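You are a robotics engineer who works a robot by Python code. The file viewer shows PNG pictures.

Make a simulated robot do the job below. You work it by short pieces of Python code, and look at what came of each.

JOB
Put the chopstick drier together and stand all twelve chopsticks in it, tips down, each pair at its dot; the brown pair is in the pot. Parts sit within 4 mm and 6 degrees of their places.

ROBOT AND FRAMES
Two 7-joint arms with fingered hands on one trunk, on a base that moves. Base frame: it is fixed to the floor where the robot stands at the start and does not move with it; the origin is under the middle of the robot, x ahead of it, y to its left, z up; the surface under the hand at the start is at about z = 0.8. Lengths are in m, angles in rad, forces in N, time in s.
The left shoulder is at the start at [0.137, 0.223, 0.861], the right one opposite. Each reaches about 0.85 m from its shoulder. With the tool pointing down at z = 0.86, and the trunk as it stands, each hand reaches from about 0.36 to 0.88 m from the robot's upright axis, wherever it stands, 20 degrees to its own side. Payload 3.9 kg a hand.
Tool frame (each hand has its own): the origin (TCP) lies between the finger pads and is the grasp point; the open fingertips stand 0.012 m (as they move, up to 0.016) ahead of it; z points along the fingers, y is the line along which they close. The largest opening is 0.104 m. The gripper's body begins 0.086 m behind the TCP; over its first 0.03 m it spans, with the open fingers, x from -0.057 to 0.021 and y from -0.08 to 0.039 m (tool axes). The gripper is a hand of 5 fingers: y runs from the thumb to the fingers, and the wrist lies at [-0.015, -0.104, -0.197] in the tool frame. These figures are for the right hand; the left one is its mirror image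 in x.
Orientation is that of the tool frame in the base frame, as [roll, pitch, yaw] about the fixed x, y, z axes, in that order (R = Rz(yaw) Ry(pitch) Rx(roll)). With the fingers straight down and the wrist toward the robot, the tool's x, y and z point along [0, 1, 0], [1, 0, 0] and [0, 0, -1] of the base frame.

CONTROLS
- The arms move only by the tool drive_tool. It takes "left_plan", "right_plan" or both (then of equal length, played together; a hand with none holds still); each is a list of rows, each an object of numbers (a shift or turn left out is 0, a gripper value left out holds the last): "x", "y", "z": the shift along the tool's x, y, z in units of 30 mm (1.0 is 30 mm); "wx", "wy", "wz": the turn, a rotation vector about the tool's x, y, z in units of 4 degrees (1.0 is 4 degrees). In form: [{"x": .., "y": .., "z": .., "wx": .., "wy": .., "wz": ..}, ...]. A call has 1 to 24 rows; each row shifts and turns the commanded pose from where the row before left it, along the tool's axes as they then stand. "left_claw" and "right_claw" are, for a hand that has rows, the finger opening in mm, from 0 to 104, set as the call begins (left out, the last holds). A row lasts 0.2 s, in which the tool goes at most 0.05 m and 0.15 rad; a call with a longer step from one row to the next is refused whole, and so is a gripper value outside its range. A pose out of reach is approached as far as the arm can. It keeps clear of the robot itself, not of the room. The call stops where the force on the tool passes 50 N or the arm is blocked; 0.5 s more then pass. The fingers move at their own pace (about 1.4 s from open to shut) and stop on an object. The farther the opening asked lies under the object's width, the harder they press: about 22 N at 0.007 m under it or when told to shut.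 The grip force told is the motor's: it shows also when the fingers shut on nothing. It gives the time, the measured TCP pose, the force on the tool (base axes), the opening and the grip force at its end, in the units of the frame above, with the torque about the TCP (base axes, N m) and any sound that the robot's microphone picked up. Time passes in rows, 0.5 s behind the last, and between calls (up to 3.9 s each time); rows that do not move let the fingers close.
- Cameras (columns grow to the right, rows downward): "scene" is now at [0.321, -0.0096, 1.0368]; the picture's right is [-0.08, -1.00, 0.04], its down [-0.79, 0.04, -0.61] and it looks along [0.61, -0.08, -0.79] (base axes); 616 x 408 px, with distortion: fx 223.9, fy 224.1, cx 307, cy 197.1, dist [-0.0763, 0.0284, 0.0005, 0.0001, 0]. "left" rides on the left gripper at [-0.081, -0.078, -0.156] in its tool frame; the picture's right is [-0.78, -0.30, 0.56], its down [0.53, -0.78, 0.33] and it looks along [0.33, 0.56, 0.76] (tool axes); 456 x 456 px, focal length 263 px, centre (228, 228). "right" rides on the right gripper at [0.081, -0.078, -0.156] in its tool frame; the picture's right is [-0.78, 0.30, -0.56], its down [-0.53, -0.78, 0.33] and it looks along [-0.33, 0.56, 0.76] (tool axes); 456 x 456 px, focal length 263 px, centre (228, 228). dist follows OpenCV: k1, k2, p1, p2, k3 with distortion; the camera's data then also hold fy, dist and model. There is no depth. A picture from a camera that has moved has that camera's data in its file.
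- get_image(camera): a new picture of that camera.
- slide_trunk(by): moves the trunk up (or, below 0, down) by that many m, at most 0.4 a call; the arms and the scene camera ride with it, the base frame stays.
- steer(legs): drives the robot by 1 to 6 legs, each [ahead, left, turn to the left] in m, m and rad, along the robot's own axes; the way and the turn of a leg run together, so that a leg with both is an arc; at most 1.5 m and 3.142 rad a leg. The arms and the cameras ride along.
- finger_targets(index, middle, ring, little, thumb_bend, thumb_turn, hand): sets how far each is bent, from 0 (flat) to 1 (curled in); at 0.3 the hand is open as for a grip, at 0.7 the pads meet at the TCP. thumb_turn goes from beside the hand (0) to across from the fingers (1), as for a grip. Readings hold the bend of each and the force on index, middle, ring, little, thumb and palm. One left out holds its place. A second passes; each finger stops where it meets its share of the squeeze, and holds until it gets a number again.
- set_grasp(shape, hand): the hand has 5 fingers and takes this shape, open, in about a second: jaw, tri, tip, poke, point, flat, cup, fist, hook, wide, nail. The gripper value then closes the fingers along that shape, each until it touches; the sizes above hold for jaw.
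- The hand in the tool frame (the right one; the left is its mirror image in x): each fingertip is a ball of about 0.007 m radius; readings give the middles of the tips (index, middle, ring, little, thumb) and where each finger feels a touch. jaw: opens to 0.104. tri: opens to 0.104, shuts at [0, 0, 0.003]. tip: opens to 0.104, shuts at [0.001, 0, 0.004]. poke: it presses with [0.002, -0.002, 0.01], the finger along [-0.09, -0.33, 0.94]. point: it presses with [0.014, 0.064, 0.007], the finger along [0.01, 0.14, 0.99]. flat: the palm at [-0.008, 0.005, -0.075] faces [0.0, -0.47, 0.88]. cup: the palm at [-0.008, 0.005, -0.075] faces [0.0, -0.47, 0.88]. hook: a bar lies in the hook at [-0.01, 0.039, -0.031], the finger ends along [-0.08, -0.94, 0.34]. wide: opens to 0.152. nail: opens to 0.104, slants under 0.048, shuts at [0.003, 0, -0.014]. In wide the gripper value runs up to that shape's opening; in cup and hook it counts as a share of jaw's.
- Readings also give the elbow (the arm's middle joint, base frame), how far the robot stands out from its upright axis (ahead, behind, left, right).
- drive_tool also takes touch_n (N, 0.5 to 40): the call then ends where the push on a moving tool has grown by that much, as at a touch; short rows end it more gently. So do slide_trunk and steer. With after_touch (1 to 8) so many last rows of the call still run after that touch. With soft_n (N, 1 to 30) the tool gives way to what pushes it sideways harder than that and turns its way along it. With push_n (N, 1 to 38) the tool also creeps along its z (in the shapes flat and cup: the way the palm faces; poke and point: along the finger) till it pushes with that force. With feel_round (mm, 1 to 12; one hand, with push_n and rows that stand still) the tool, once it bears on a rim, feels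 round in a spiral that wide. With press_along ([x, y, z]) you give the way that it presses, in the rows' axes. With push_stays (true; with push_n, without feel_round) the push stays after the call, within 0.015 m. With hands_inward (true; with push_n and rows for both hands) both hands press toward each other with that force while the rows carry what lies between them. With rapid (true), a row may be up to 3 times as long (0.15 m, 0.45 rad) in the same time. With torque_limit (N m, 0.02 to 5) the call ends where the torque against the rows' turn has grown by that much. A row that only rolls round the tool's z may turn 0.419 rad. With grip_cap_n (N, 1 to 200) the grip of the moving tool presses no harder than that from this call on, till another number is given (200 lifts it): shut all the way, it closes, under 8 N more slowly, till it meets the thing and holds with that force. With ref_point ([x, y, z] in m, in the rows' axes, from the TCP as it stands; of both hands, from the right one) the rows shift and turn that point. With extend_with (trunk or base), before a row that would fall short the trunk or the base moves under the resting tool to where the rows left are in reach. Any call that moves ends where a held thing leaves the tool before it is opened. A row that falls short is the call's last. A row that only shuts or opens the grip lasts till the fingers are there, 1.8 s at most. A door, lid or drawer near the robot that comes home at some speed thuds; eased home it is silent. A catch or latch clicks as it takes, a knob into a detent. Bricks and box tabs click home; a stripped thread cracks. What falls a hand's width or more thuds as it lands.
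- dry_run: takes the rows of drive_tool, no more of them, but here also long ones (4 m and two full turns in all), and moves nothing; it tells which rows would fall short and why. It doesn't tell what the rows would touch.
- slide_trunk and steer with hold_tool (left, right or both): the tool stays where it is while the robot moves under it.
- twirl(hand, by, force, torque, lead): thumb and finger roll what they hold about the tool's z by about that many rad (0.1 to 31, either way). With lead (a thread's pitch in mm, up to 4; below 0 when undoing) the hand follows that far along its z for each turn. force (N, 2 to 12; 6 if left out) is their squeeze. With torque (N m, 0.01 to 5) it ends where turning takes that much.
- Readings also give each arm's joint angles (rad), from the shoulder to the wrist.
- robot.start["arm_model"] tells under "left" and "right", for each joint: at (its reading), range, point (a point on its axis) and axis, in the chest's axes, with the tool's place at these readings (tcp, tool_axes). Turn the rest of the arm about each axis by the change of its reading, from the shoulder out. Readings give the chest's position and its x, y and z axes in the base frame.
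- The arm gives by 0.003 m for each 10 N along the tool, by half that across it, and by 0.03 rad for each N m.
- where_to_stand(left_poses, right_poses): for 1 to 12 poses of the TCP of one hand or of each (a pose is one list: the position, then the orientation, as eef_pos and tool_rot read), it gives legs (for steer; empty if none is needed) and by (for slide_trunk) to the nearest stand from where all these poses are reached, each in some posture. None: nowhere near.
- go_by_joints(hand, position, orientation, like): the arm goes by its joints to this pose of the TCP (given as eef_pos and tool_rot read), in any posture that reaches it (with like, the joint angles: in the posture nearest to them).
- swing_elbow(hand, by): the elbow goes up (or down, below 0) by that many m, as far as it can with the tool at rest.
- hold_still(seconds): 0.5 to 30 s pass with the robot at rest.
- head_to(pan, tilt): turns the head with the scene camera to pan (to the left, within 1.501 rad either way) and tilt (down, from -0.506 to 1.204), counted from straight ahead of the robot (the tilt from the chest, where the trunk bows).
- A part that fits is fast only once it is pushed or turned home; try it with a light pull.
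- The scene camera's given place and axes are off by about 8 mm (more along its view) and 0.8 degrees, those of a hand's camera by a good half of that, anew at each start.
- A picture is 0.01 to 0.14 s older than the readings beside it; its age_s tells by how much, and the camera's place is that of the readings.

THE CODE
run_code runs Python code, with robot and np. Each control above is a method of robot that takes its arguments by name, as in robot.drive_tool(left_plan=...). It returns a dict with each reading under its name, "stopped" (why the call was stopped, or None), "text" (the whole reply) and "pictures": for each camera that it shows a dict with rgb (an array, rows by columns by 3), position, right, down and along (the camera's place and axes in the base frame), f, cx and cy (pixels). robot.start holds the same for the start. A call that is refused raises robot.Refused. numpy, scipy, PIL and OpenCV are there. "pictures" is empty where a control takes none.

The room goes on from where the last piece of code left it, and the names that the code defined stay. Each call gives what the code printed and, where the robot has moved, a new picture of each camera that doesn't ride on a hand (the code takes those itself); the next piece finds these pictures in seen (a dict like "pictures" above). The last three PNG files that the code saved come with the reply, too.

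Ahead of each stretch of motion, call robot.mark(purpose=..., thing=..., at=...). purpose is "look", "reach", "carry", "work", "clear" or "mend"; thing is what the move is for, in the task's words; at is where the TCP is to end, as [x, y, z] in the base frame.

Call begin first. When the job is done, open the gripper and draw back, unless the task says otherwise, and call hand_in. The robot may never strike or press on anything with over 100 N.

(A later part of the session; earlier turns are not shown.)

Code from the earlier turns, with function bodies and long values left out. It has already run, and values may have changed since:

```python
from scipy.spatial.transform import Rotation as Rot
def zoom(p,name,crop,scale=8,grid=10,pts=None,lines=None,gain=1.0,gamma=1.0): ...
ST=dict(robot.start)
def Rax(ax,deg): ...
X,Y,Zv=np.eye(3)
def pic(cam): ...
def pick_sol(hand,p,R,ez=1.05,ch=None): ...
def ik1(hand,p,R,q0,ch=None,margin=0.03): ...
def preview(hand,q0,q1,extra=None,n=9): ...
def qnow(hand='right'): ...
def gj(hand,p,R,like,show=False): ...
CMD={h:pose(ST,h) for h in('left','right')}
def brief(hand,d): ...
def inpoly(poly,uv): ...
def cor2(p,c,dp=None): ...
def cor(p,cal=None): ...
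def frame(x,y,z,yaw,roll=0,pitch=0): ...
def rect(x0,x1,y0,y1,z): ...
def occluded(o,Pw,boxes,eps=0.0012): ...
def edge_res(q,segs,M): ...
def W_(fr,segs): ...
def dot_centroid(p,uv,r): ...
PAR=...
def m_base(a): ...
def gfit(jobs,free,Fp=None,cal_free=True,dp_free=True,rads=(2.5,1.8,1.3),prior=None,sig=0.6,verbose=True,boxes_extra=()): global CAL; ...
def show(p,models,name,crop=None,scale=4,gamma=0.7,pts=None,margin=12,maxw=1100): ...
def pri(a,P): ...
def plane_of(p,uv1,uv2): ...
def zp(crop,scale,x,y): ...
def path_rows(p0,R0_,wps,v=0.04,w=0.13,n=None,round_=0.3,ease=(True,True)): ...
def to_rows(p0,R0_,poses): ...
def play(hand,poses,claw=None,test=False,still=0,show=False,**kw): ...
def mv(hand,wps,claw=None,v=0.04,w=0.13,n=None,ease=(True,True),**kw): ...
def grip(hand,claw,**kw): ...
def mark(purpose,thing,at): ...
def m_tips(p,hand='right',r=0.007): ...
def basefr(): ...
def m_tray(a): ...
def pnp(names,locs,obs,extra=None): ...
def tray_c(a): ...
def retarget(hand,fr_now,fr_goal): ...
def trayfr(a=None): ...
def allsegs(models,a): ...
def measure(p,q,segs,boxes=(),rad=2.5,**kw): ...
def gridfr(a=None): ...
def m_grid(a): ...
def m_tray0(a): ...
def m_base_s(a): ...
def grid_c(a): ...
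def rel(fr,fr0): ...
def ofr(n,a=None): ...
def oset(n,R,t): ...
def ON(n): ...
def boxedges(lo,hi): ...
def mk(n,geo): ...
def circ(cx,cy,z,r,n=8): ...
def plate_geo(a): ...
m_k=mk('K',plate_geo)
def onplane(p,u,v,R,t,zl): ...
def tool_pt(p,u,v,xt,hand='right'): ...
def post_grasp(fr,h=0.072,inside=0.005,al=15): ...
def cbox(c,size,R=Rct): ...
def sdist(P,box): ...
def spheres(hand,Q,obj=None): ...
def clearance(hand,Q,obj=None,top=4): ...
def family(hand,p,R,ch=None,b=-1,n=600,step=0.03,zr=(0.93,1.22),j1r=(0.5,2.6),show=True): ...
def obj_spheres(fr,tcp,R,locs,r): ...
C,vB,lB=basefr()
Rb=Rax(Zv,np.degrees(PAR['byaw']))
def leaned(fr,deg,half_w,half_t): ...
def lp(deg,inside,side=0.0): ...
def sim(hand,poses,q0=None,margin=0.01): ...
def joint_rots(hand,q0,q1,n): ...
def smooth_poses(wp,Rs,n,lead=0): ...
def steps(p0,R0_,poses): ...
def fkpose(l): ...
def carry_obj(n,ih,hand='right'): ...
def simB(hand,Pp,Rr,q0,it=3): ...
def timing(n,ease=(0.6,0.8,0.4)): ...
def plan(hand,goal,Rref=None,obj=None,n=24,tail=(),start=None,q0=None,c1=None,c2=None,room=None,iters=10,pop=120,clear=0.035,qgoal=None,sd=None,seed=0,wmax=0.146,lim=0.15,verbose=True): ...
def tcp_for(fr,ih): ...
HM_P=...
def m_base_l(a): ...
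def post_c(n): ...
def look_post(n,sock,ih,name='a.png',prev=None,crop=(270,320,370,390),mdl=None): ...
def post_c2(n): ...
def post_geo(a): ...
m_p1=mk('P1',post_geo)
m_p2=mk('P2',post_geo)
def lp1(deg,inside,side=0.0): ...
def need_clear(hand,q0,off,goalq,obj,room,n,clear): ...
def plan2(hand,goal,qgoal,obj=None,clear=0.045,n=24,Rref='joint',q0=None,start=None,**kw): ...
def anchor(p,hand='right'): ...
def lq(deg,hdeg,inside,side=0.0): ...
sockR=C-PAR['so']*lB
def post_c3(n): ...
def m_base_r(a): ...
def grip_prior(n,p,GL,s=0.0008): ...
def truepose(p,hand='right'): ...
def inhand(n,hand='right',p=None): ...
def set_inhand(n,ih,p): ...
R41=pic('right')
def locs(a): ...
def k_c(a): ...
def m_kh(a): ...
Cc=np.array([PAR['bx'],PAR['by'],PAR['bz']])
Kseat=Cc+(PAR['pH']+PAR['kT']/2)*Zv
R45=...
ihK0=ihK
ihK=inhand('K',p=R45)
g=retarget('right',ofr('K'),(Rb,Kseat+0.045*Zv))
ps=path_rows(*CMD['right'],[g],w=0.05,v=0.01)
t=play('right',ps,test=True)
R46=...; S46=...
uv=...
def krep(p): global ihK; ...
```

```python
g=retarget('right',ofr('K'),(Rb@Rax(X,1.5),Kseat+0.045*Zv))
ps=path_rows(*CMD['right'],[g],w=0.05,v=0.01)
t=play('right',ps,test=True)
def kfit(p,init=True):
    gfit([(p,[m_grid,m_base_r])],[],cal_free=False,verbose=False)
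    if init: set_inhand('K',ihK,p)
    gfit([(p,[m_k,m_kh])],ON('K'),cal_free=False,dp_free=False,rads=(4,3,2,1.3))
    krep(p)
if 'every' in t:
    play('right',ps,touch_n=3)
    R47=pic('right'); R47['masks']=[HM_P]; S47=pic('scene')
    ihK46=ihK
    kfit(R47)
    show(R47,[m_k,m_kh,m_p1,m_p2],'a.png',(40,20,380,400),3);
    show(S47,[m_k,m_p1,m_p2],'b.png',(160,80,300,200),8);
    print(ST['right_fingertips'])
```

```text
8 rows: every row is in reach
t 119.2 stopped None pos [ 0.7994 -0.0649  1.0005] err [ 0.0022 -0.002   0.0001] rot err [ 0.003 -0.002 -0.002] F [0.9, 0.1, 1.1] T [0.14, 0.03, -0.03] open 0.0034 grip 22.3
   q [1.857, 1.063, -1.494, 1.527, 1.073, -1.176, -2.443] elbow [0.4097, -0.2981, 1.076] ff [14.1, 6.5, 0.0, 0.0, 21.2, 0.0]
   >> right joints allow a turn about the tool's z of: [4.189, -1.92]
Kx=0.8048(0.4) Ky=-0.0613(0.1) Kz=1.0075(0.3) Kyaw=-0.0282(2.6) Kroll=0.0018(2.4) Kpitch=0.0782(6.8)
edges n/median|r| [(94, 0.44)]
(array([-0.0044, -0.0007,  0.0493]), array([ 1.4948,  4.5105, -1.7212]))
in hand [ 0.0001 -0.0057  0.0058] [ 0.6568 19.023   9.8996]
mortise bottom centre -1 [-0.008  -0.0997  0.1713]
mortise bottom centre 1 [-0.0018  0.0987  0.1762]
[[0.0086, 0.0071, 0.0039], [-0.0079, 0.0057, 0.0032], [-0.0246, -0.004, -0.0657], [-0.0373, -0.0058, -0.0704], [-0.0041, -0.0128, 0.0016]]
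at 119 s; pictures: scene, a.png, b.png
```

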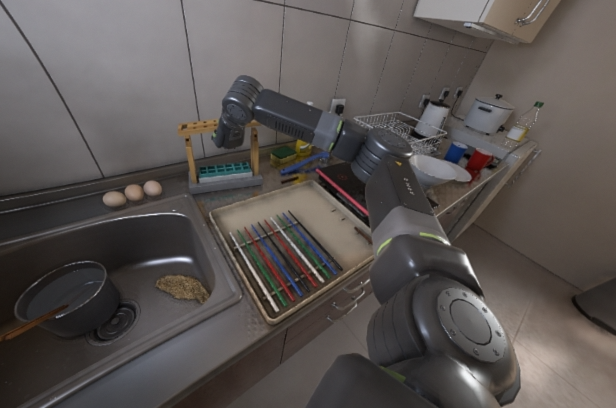

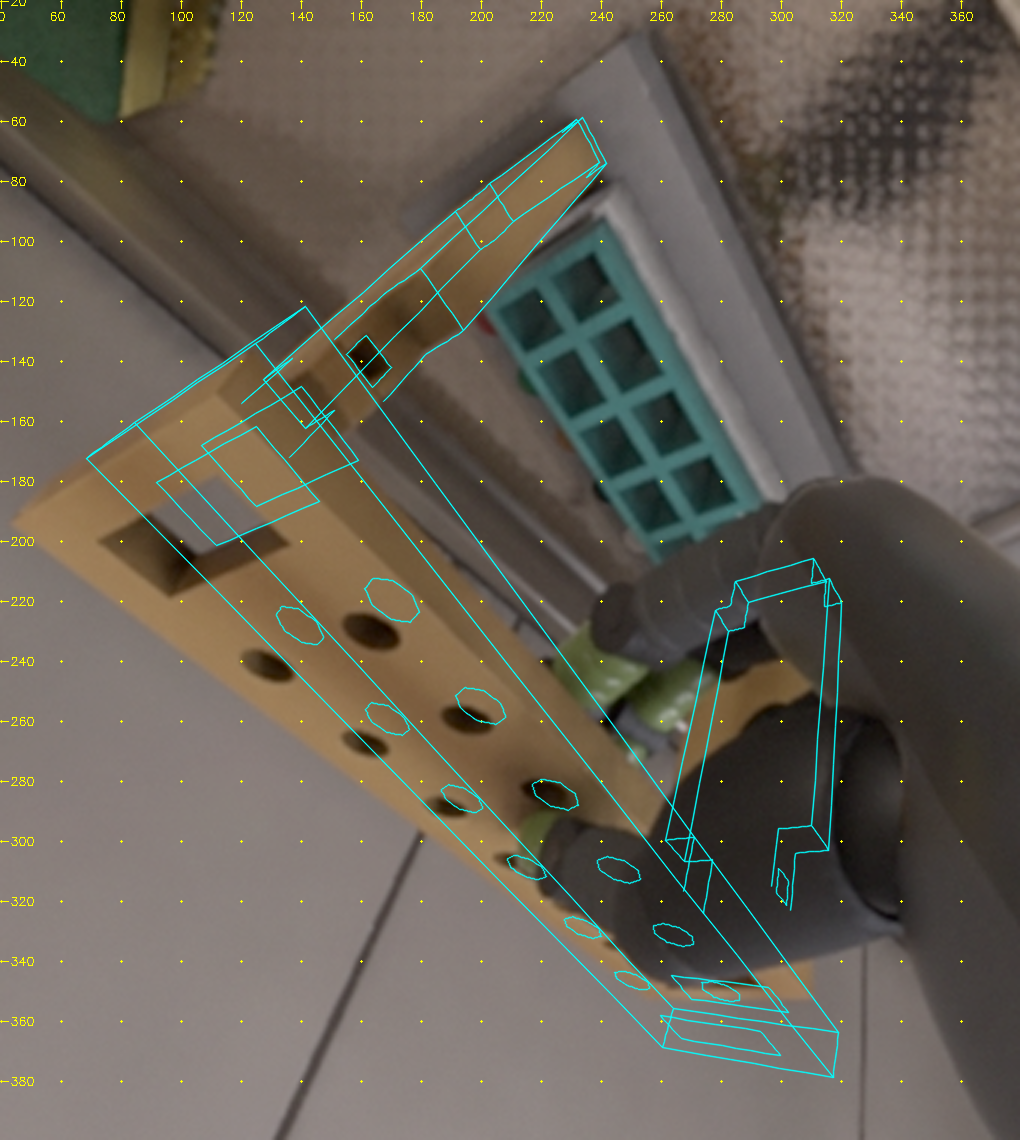

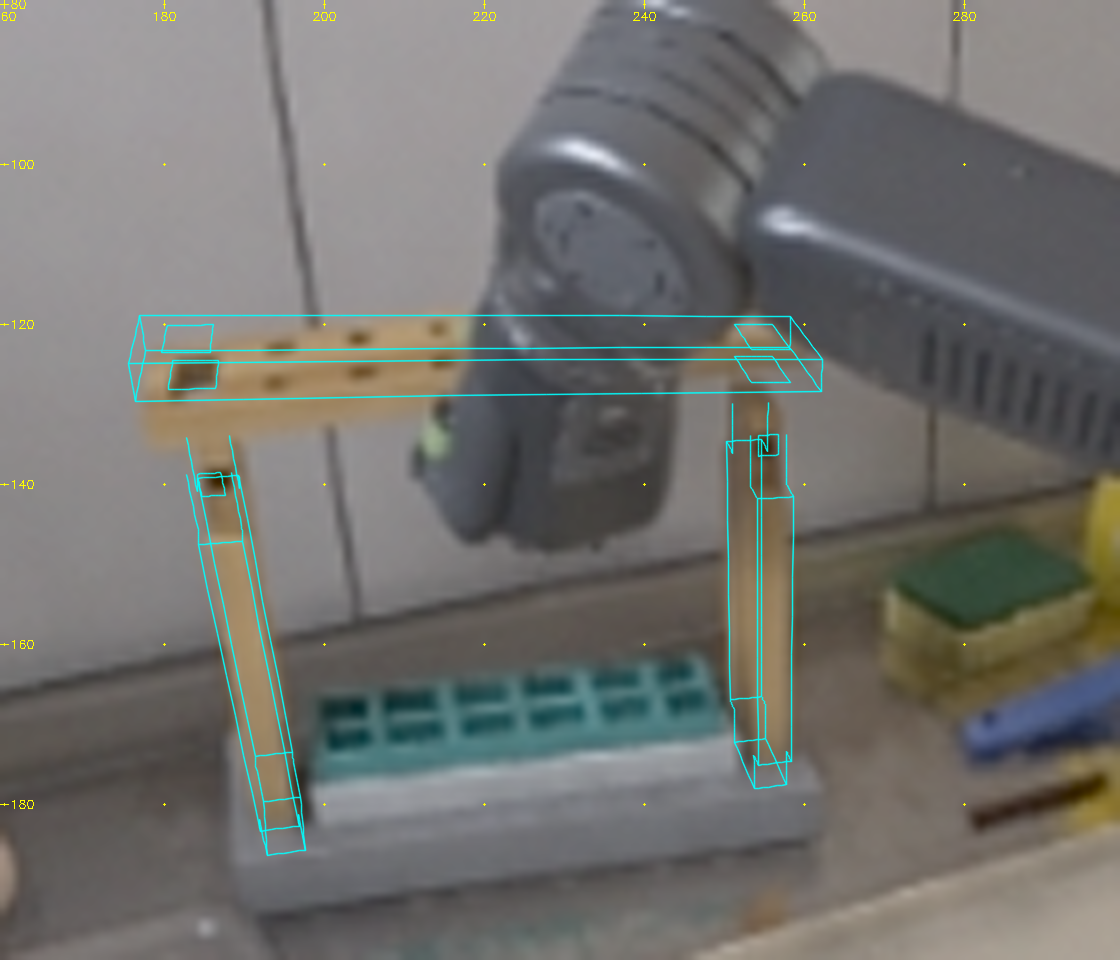

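```python
zoom(cor(R47),'a.png',(35,125,195,260),7,grid=10,gamma=0.7);
zoom(cor(R47),'b.png',(220,310,350,390),8,grid=10,gamma=0.7);
zoom(cor(S47),'c.png',(170,110,225,150),18,grid=5);
print(ST['right_touch'])
```

```text
[[0.0088, 0.0031, 0.0045], [-0.0093, 0.0038, 0.0034], None, None, [-0.003, -0.0088, 0.0025]]
at 119 s; pictures: a.png, b.png, c.png
```

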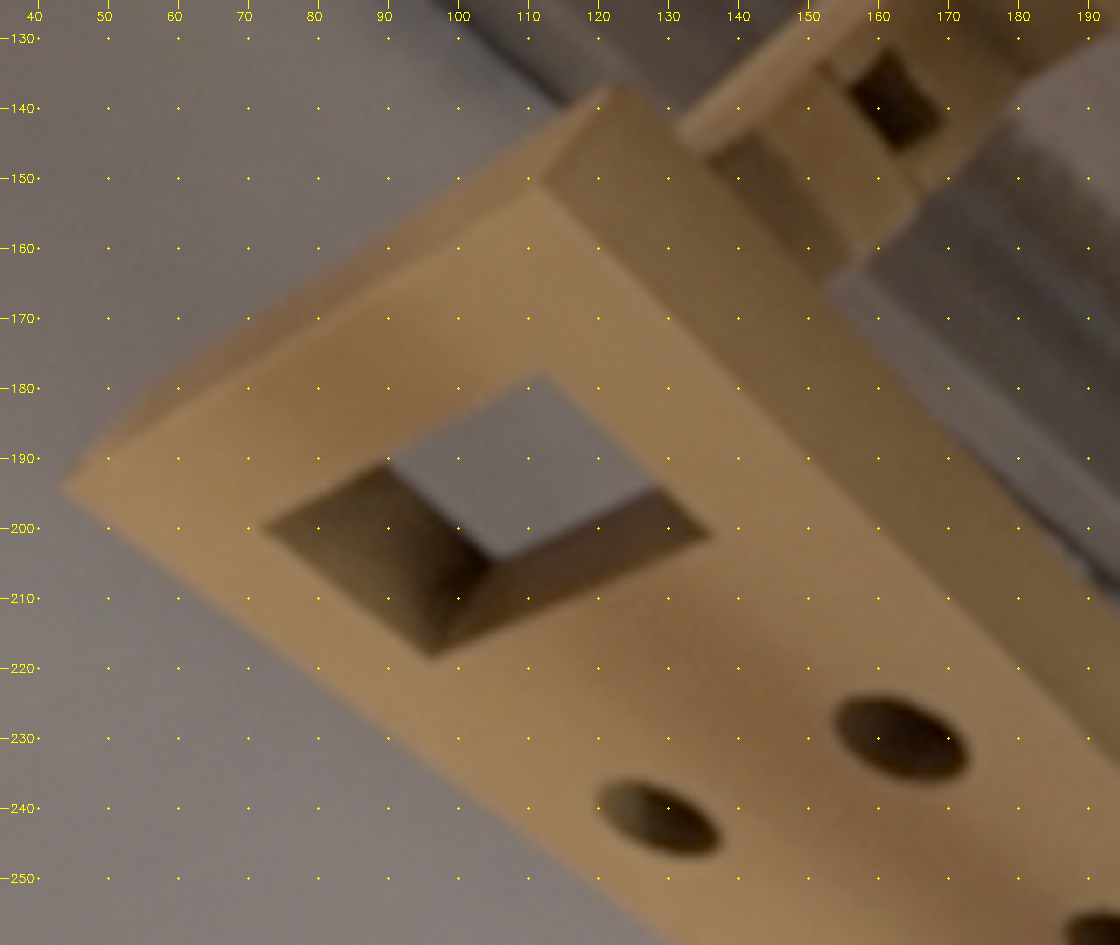

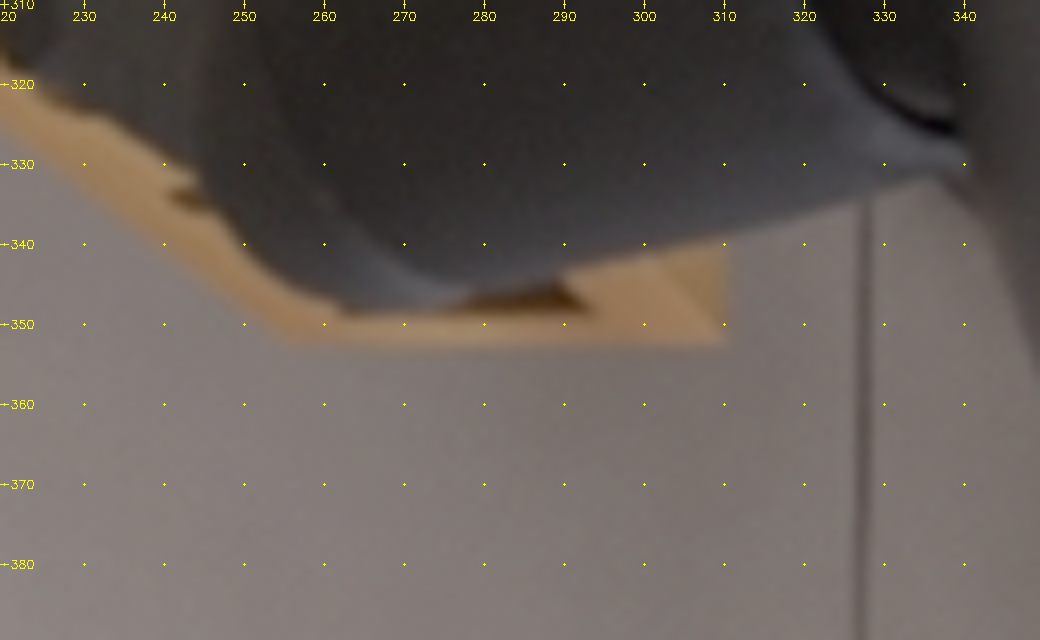

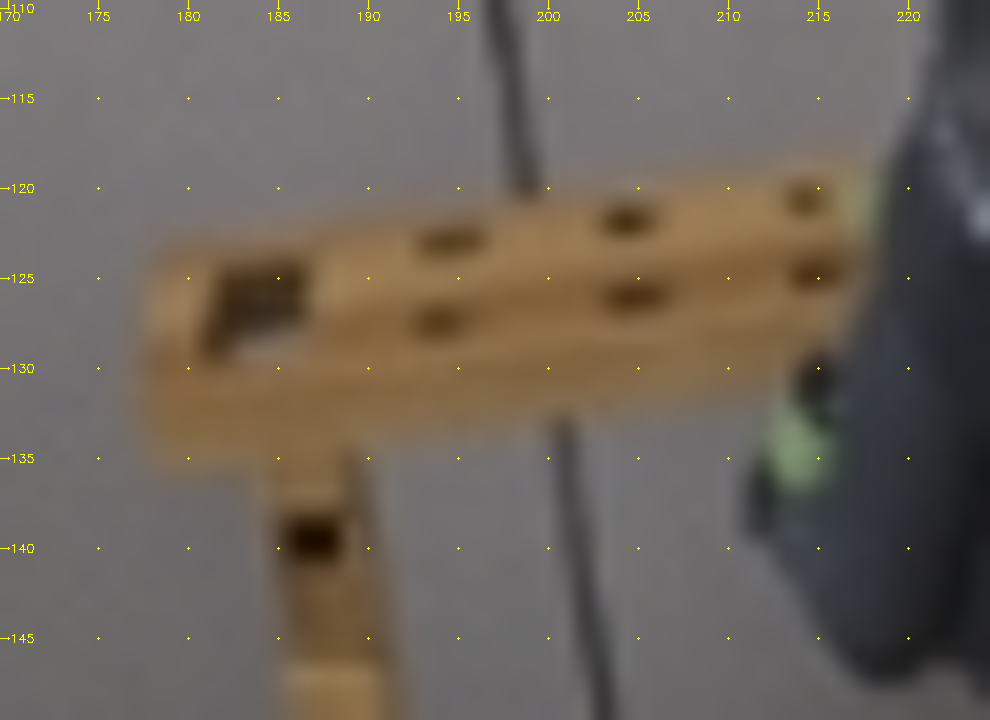

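```python
uv={0:(123,135.3),1:(111.5,150.5),2:(42.5,194.3),3:(112,177),4:(136.5,201),5:(71.5,200),6:(96,219),7:(294,348.7),8:(255.5,352.7),9:(310.5,352.6)}
pnp(ON('K'),k_c,[(i,(R47,u,v)) for i,(u,v) in uv.items()])
gfit([(R47,[m_k,m_kh])],ON('K'),cal_free=False,dp_free=False)
krep(R47); print(R47['dp'])
gfit([(S47,[m_base,m_grid])],[],cal_free=False)
show(R47,[m_k,m_kh,m_p1,m_p2],'a.png',(40,20,380,400),3);
show(S47,[m_k,m_kh,m_p1,m_p2],'b.png',(170,110,270,190),11);
```

```text
{'Kx': 0.8102, 'Ky': -0.0624, 'Kz': 1.0057, 'Kyaw': -0.0479, 'Kroll': -0.15, 'Kpitch': -0.0588} res [ 1.2 -0.6 -0.2  0.2  0.1 -0.1 -0.5  0.9 -0.6 -0.3  0.1 -0.1 -0.3 -0.2  0.   0.1  0.7  0.5 -0.4 -0.6]
Kx=0.8096(0.2) Ky=-0.0624(0.0) Kz=1.0058(0.1) Kyaw=-0.0490(1.2) Kroll=-0.1513(0.8) Kpitch=-0.0518(2.3)
edges n/median|r| [(245, 0.19)]
(array([ 0.0005, -0.0014,  0.0476]), array([-6.794 , -3.4337, -3.0138]))
in hand [ 0.0022 -0.0045  0.0105] [ 7.2587 21.2811  0.6104]
mortise bottom centre -1 [-0.0047 -0.1006  0.1837]
mortise bottom centre 1 [0.0064 0.0963 0.1605]
[ 0.0008  0.0016 -0.0004  0.0006  0.0002  0.0018]

edges n/median|r| [(152, 0.3)]
dp [[-0.1, -0.2, -0.1, -0.5, -0.0, -0.4]]
at 119 s; pictures: a.png, b.png
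```

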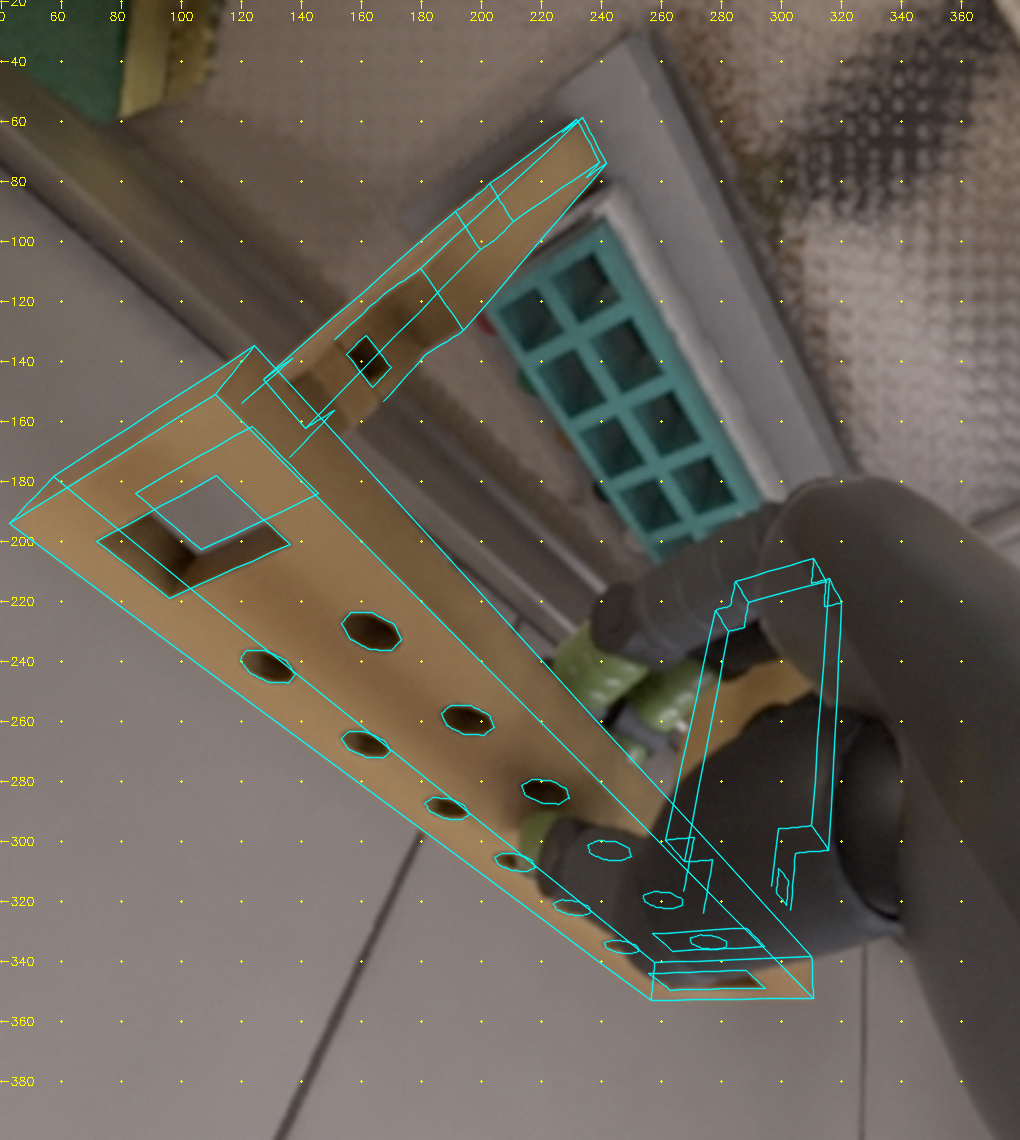

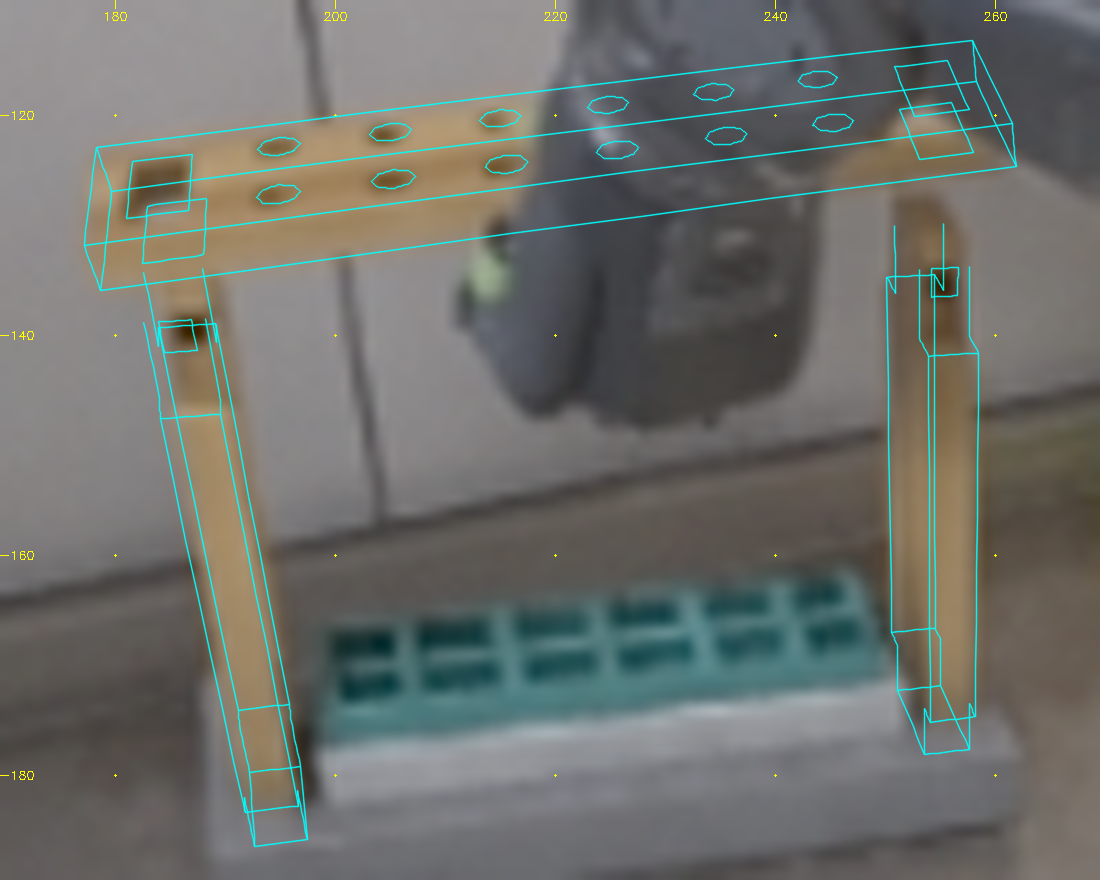

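```python
g=retarget('right',ofr('K'),(Rb@Rax(Zv,0.7),Kseat+0.036*Zv-0.001*lB))
ps=path_rows(*CMD['right'],[g],w=0.035,v=0.004)
t=play('right',ps,test=True)
if 'every' in t:
    play('right',ps,touch_n=3)
    R48=pic('right'); R48['masks']=[HM_P]; S48=pic('scene')
    ihK47=ihK
    gfit([(R48,[m_grid,m_base_r])],[],cal_free=False,verbose=False); set_inhand('K',ihK,R48)
    show(R48,[m_k,m_kh,m_p1,m_p2],'a.png',(30,60,380,400),3);
    show(S48,[m_k,m_p1,m_p2],'b.png',(170,110,270,190),11);
    print(ST['right_fingertips'])
```

```text
7 rows: every row is in reach
t 121.4 stopped None pos [ 0.7988 -0.0636  0.989 ] err [ 0.0023 -0.0009 -0.0003] rot err [-0.002 -0.003 -0.006] F [-0.8, 0.7, 0.3] T [0.06, 0.02, -0.02] open 0.0034 grip 22.3
   q [1.815, 1.103, -1.452, 1.496, 1.22, -1.079, -2.529] elbow [0.406, -0.312, 1.0683] ff [15.5, 6.6, 0.0, 0.1, 22.2, 0.1]
   >> right joints allow a turn about the tool's z of: [4.189, -2.094]
[[0.0102, 0.0068, 0.004], [-0.0075, 0.0071, 0.0042], [-0.0246, -0.004, -0.0657], [-0.0373, -0.0058, -0.0704], [0.0003, -0.0126, 0.0022]]
at 121 s; pictures: scene, a.png, b.png
```

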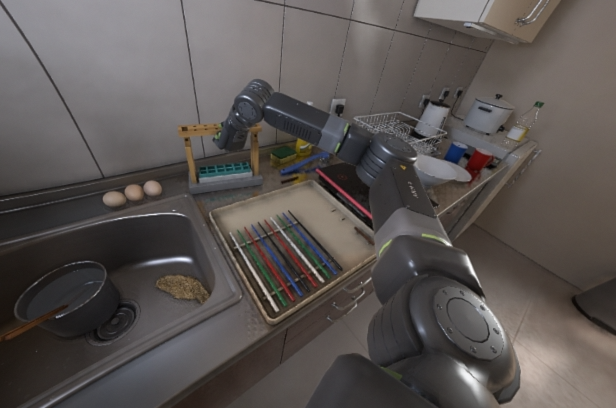

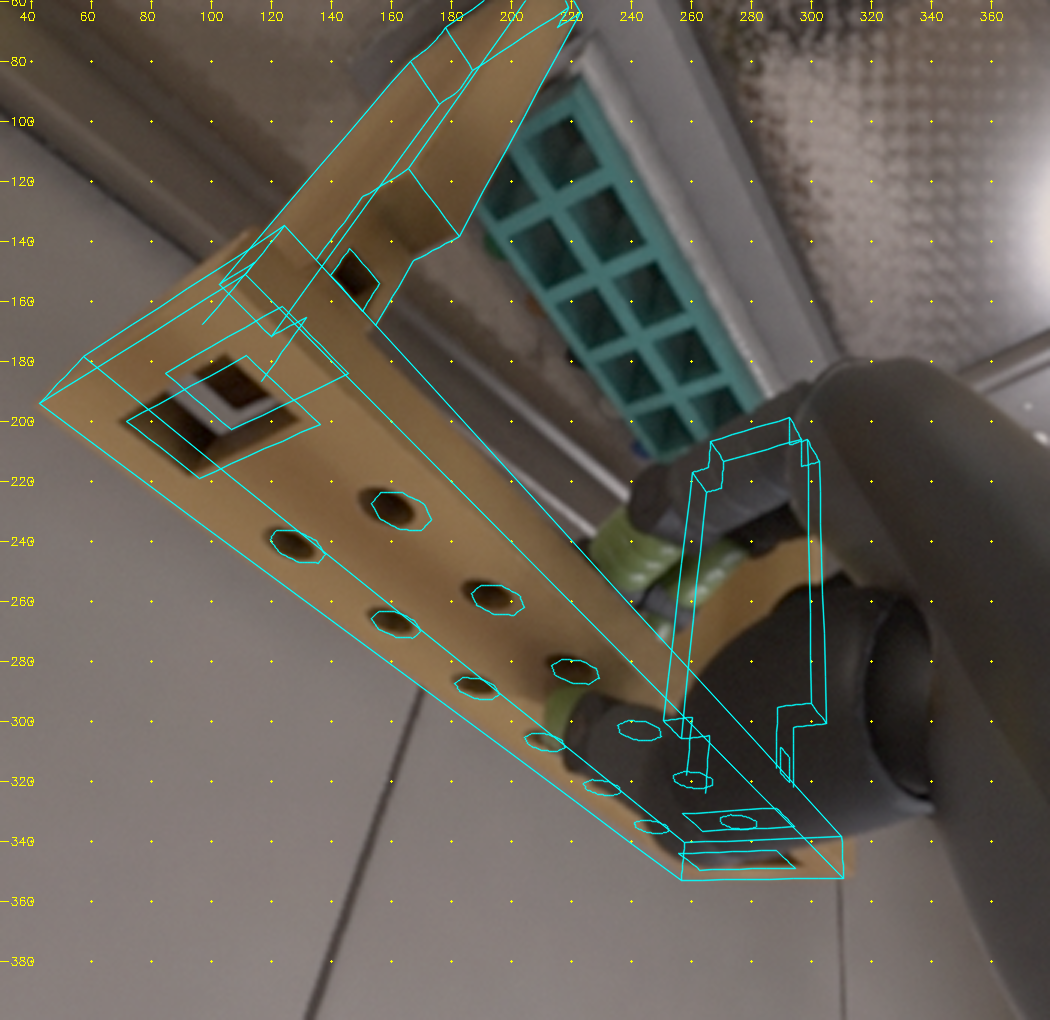

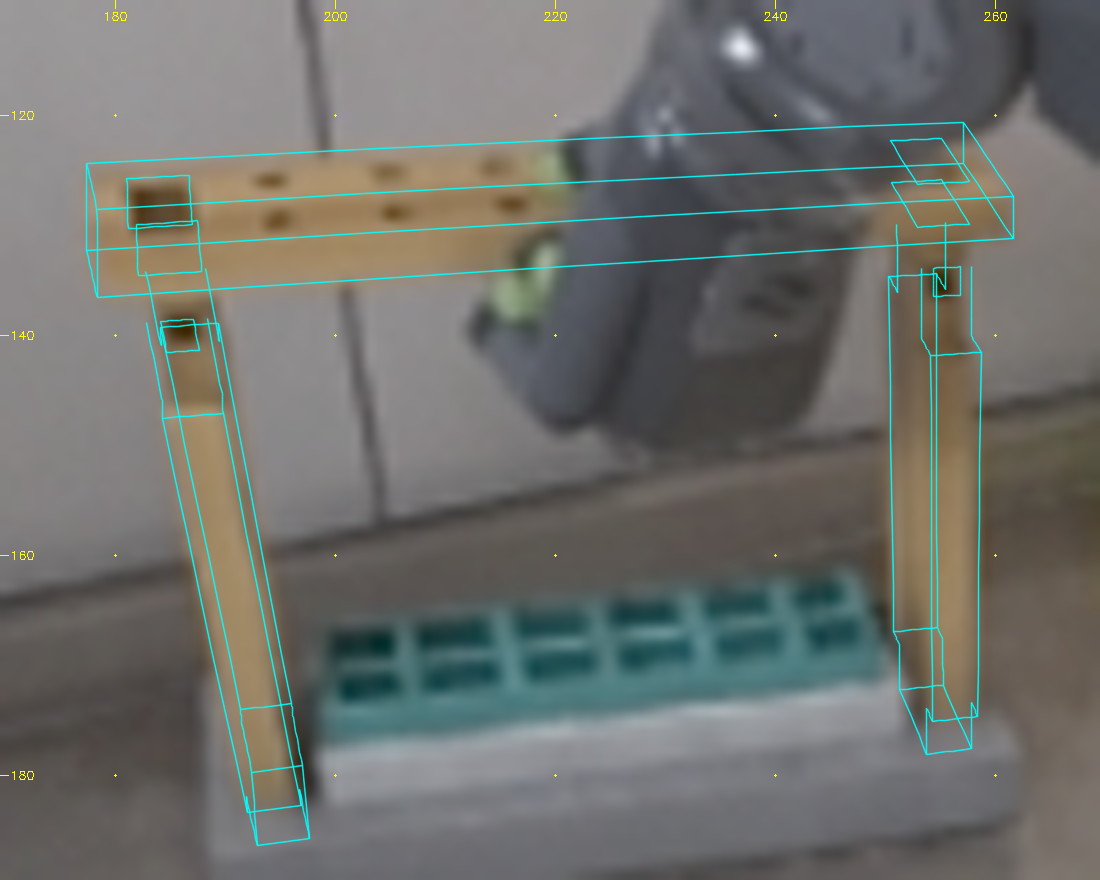

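```python
zoom(cor(R48),'c.png',(35,125,195,260),7,grid=10,gamma=0.6);
uv={0:(112,136),2:(44,193.5),3:(104.5,177),4:(130,199.5),5:(69,200),6:(93,218),7:(298,347.3),9:(315.5,351.5)}
pnp(ON('K'),k_c,[(i,(R48,u,v)) for i,(u,v) in uv.items()])
gfit([(R48,[m_k,m_kh])],ON('K'),cal_free=False,dp_free=False)
krep(R48); print(R48['dp'])
gfit([(S48,[m_base,m_grid])],[],cal_free=False)
show(R48,[m_k,m_kh,m_p1],'a.png',(30,60,380,400),3);
show(S48,[m_k,m_kh,m_p1,m_p2],'b.png',(170,110,270,190),11);
```

```text
{'Kx': 0.8111, 'Ky': -0.0618, 'Kz': 0.9906, 'Kyaw': 0.0527, 'Kroll': 0.0126, 'Kpitch': 0.0327} res [ 2.  -0.6 -0.7  1.  -1.2  0.6 -1.7 -0.1  0.8 -0.4  0.7 -0.5  0.5  0.2 -0.4 -0.3]
Kx=0.8098(0.2) Ky=-0.0625(0.0) Kz=0.9925(0.1) Kyaw=0.0377(1.2) Kroll=0.0065(0.9) Kpitch=0.0087(2.3)
edges n/median|r| [(232, 0.2)]
(array([ 0.0007, -0.0015,  0.0343]), array([0.0418, 0.3934, 2.8272]))
in hand [ 0.0031 -0.0041  0.0101] [ 6.7185 19.1077  0.8103]
mortise bottom centre -1 [ 0.0056 -0.1006  0.1586]
mortise bottom centre 1 [-0.0042  0.0977  0.1588]
[ 0.0005  0.0014 -0.0001  0.0009  0.0004  0.0016]

edges n/median|r| [(152, 0.26)]
dp [[-0.1, -0.2, -0.0, -0.5, -0.1, -0.4]]
at 121 s; pictures: c.png, a.png, b.png
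```

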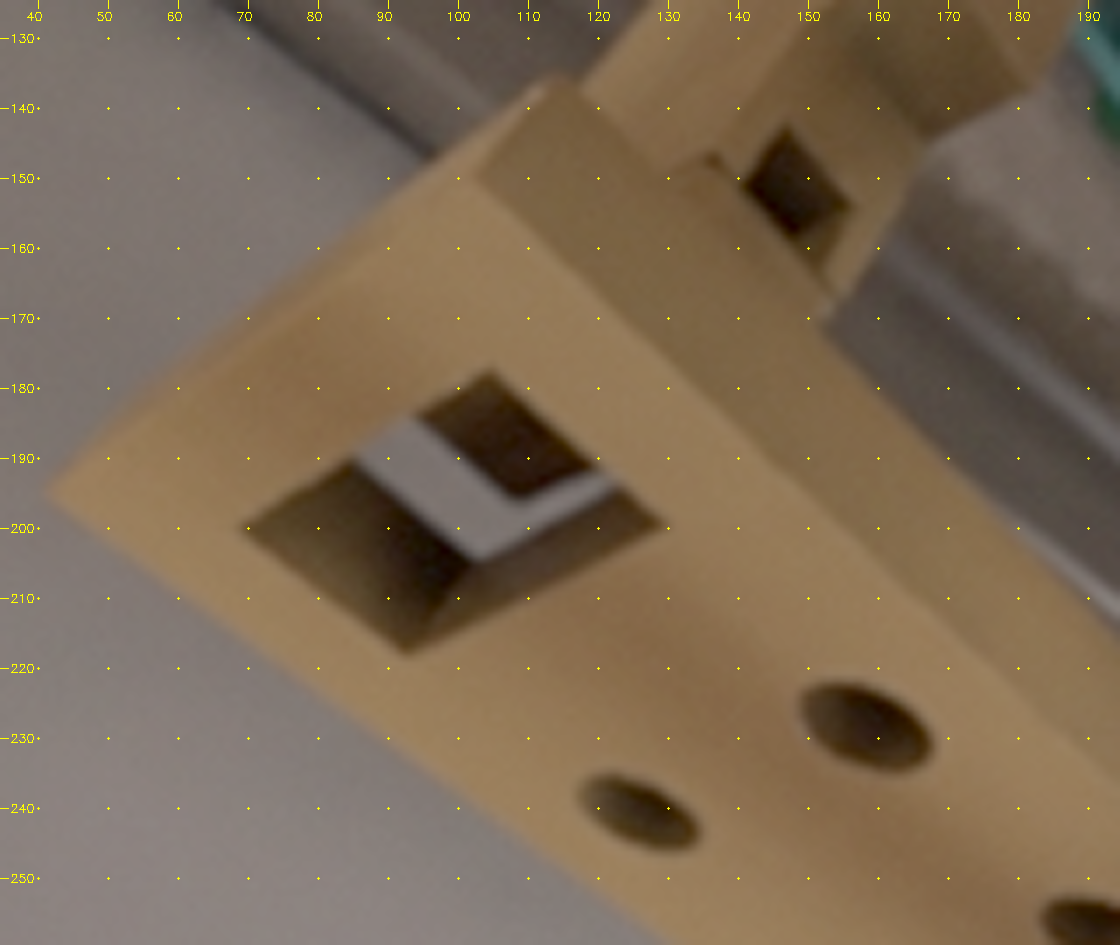

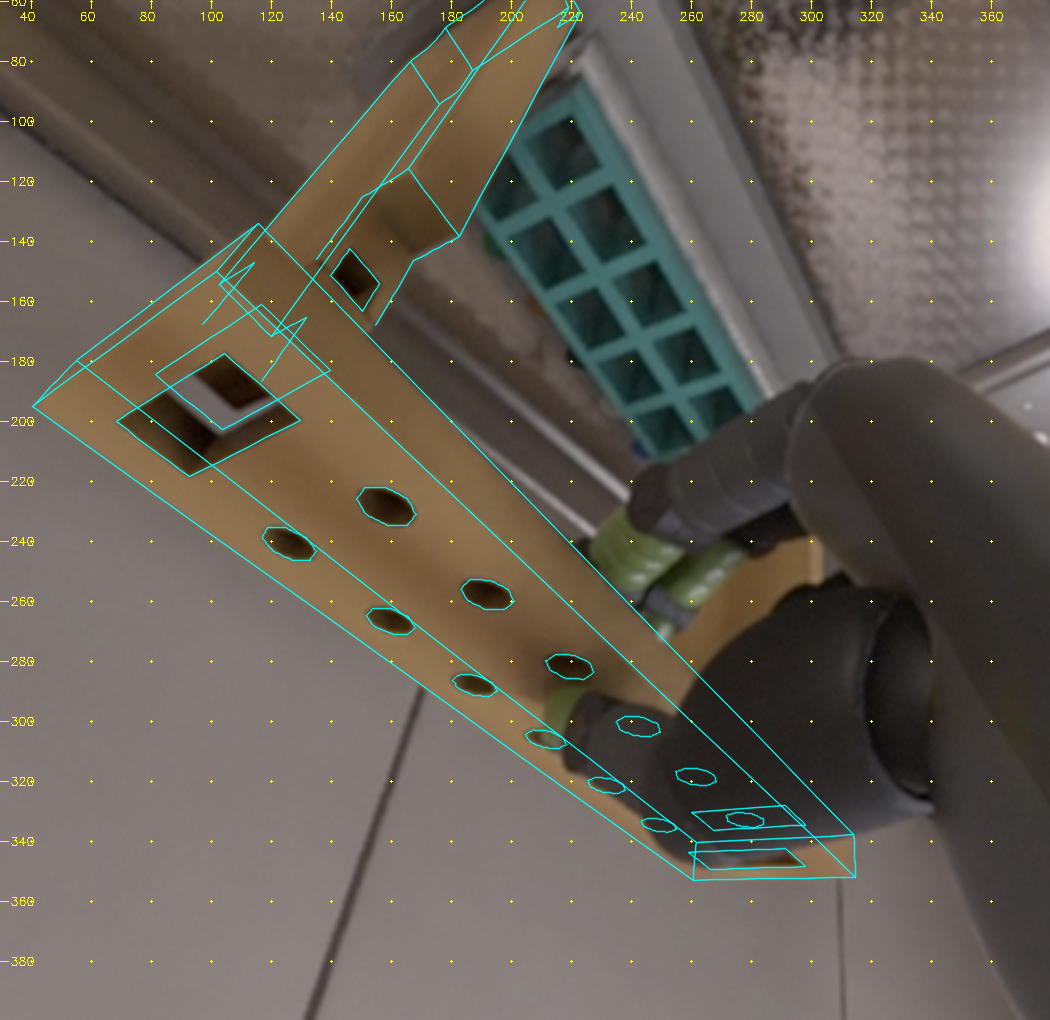

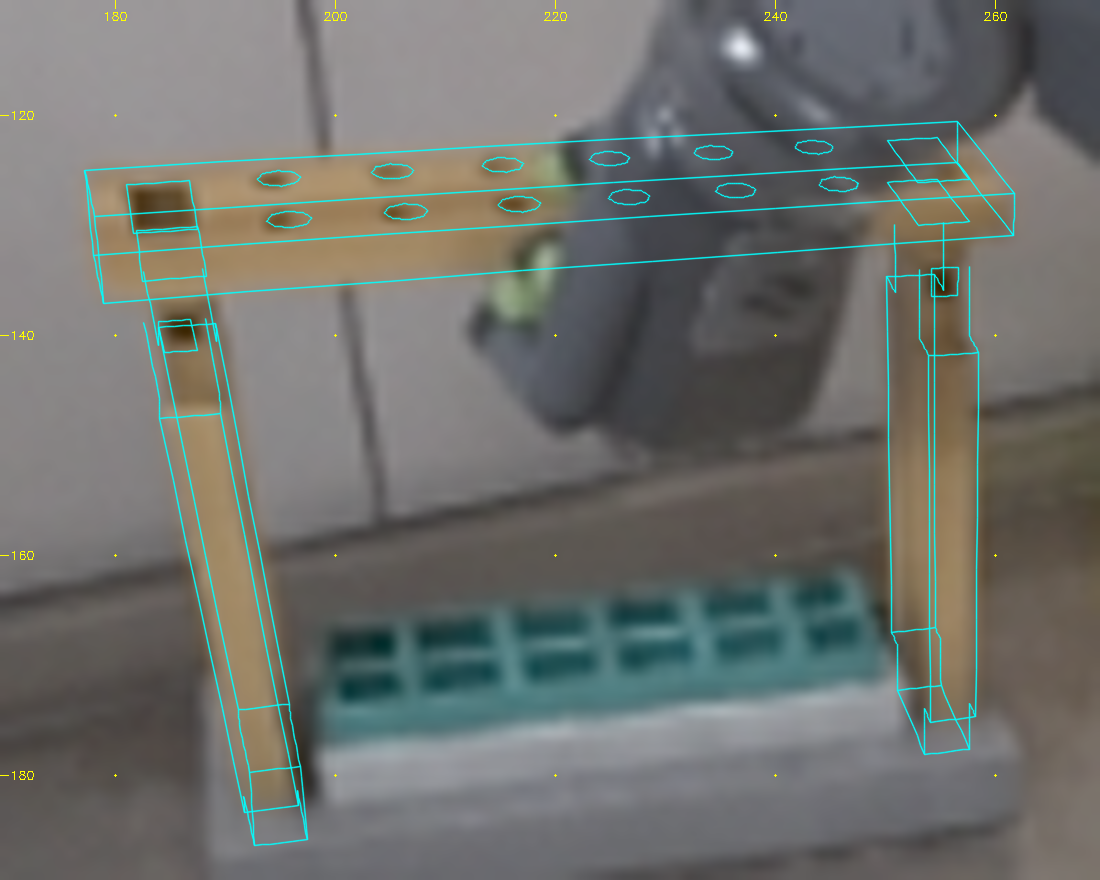

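```python
fr=ofr('K')
g1=retarget('right',fr,(Rb,Kseat+0.034*Zv-0.0008*lB)); g2=retarget('right',fr,(Rb,Kseat+0.018*Zv-0.0008*lB))
ps=path_rows(*CMD['right'],[g1],n=3)+[g1]+path_rows(*g1,[g2],n=5,ease=(True,False))
play('right',ps,touch_n=2.5)
R49=pic('right'); R49['masks']=[HM_P]; S49=pic('scene')
ihK48=ihK
gfit([(R49,[m_grid,m_base_r])],[],cal_free=False,verbose=False); set_inhand('K',ihK,R49); krep(R49)
show(R49,[m_k,m_kh,m_p1],'a.png',(30,60,380,400),3);
show(S49,[m_k,m_p1,m_p2],'b.png',(170,110,270,190),11);
print(ST['right_fingertips'])
```

```text
t 123.7 stopped None pos [ 0.797  -0.0617  0.973 ] err [ 0.0011 -0.0004  0.    ] rot err [-0.002 -0.001  0.003] F [0.1, -0.3, -0.8] T [0.0, 0.02, 0.02] open 0.0037 grip 21.8
   q [1.784, 1.1, -1.464, 1.524, 1.152, -1.066, -2.436] elbow [0.4082, -0.3083, 1.0605] ff [14.1, 8.0, 0.0, 0.0, 21.4, 0.0]
   >> right joints allow a turn about the tool's z of: [4.014, -2.269]
(array([-0.0004, -0.0005,  0.0176]), array([0.0225, 0.1651, 0.2776]))
in hand [ 0.0031 -0.0041  0.0101] [ 6.7185 19.1077  0.8103]
mortise bottom centre -1 [ 0.0001 -0.0997  0.1419]
mortise bottom centre 1 [-0.0009  0.0988  0.142 ]
[[0.0092, 0.0067, 0.004], [-0.0075, 0.0071, 0.0042], [-0.0246, -0.004, -0.0657], [-0.0373, -0.0058, -0.0704], [-0.0007, -0.0132, 0.0019]]
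at 124 s; pictures: scene, a.png, b.png
```

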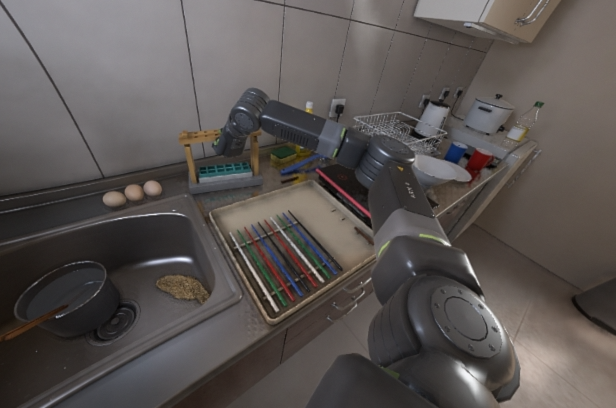

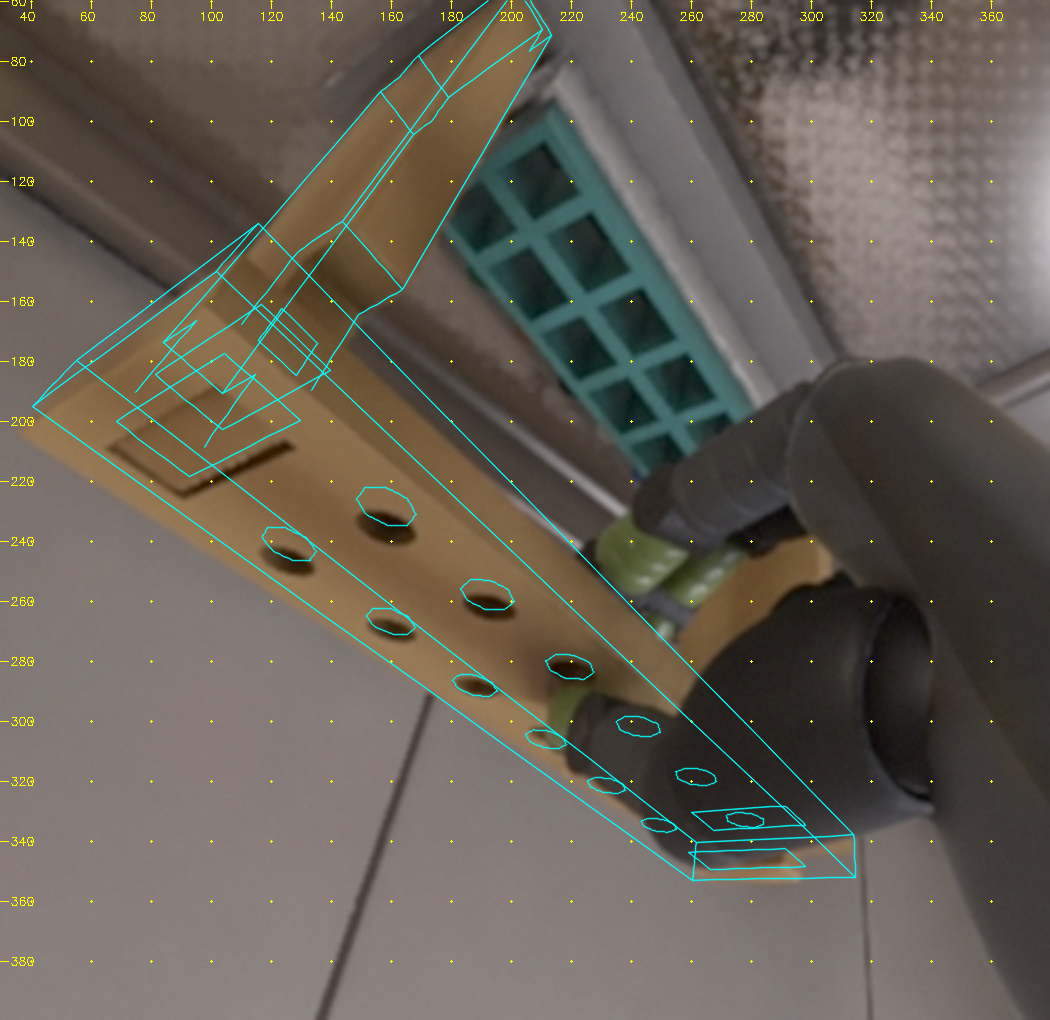

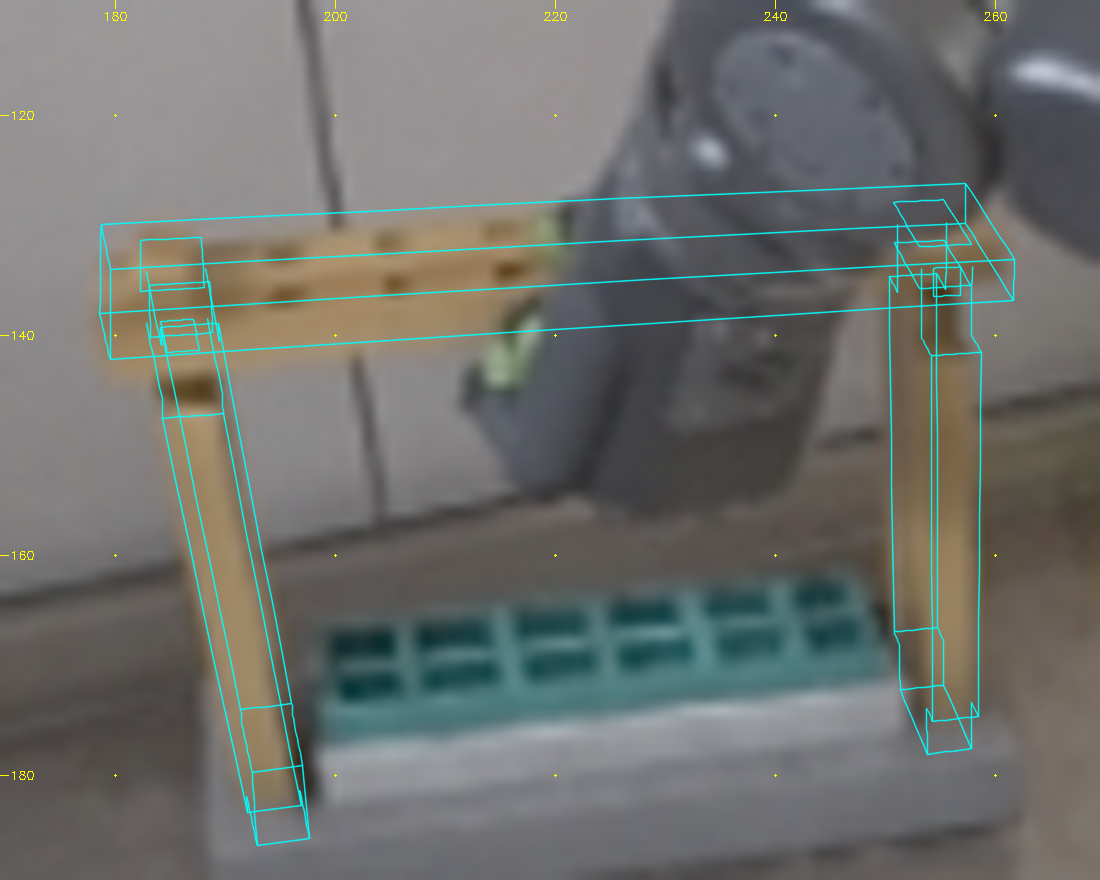

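```python
fr=ofr('K')
g2=retarget('right',fr,(Rb@Rax(X,2.5),Kseat-0.003*Zv-0.0008*lB))
ps=path_rows(*CMD['right'],[g2],n=7,ease=(True,True))
play('right',ps,touch_n=3.5)
R50=pic('right'); R50['masks']=[HM_P]; S50=pic('scene')
gfit([(R50,[m_grid,m_base_r])],[],cal_free=False,verbose=False); oset('K',Rb,Kseat+0.001*Zv-0.0007*lB)
show(R50,[m_k,m_kh,m_p1],'a.png',(30,60,380,400),3);
show(S50,[m_k,m_p1,m_p2],'b.png',(170,110,270,190),11);
print(ST['right_fingertips'])
```

```text
t 125.7 stopped stopped in row 7 (right hand): the force on the tool changed by as much as was asked; the commanded pose now lies on the row's line, as far along as the tool got pos [ 0.7974 -0.0609  0.9571] err [0.0012 0.0006 0.0048] rot err [-0.005 -0.005 -0.001] F [0.8, 0.0, 0.7] T [0.0, -0.08, -0.01] open 0.0042 grip 21.9
   q [1.738, 1.117, -1.461, 1.539, 1.131, -0.998, -2.393] elbow [0.4034, -0.315, 1.0527] ff [14.7, 6.4, 0.0, 0.0, 22.2, 0.0]
   >> right joints allow a turn about the tool's z of: [4.014, -2.269]
   >> stopped in row 7 (right hand): the force on the tool changed by as much as was asked; the commanded pose now lies on the row's line, as far along as the tool got
[[0.0092, 0.0067, 0.004], [-0.0095, 0.0063, 0.0043], [-0.0246, -0.004, -0.0657], [-0.0373, -0.0058, -0.0704], [0.0006, -0.013, 0.0023]]
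at 126 s; pictures: scene, a.png, b.png
```

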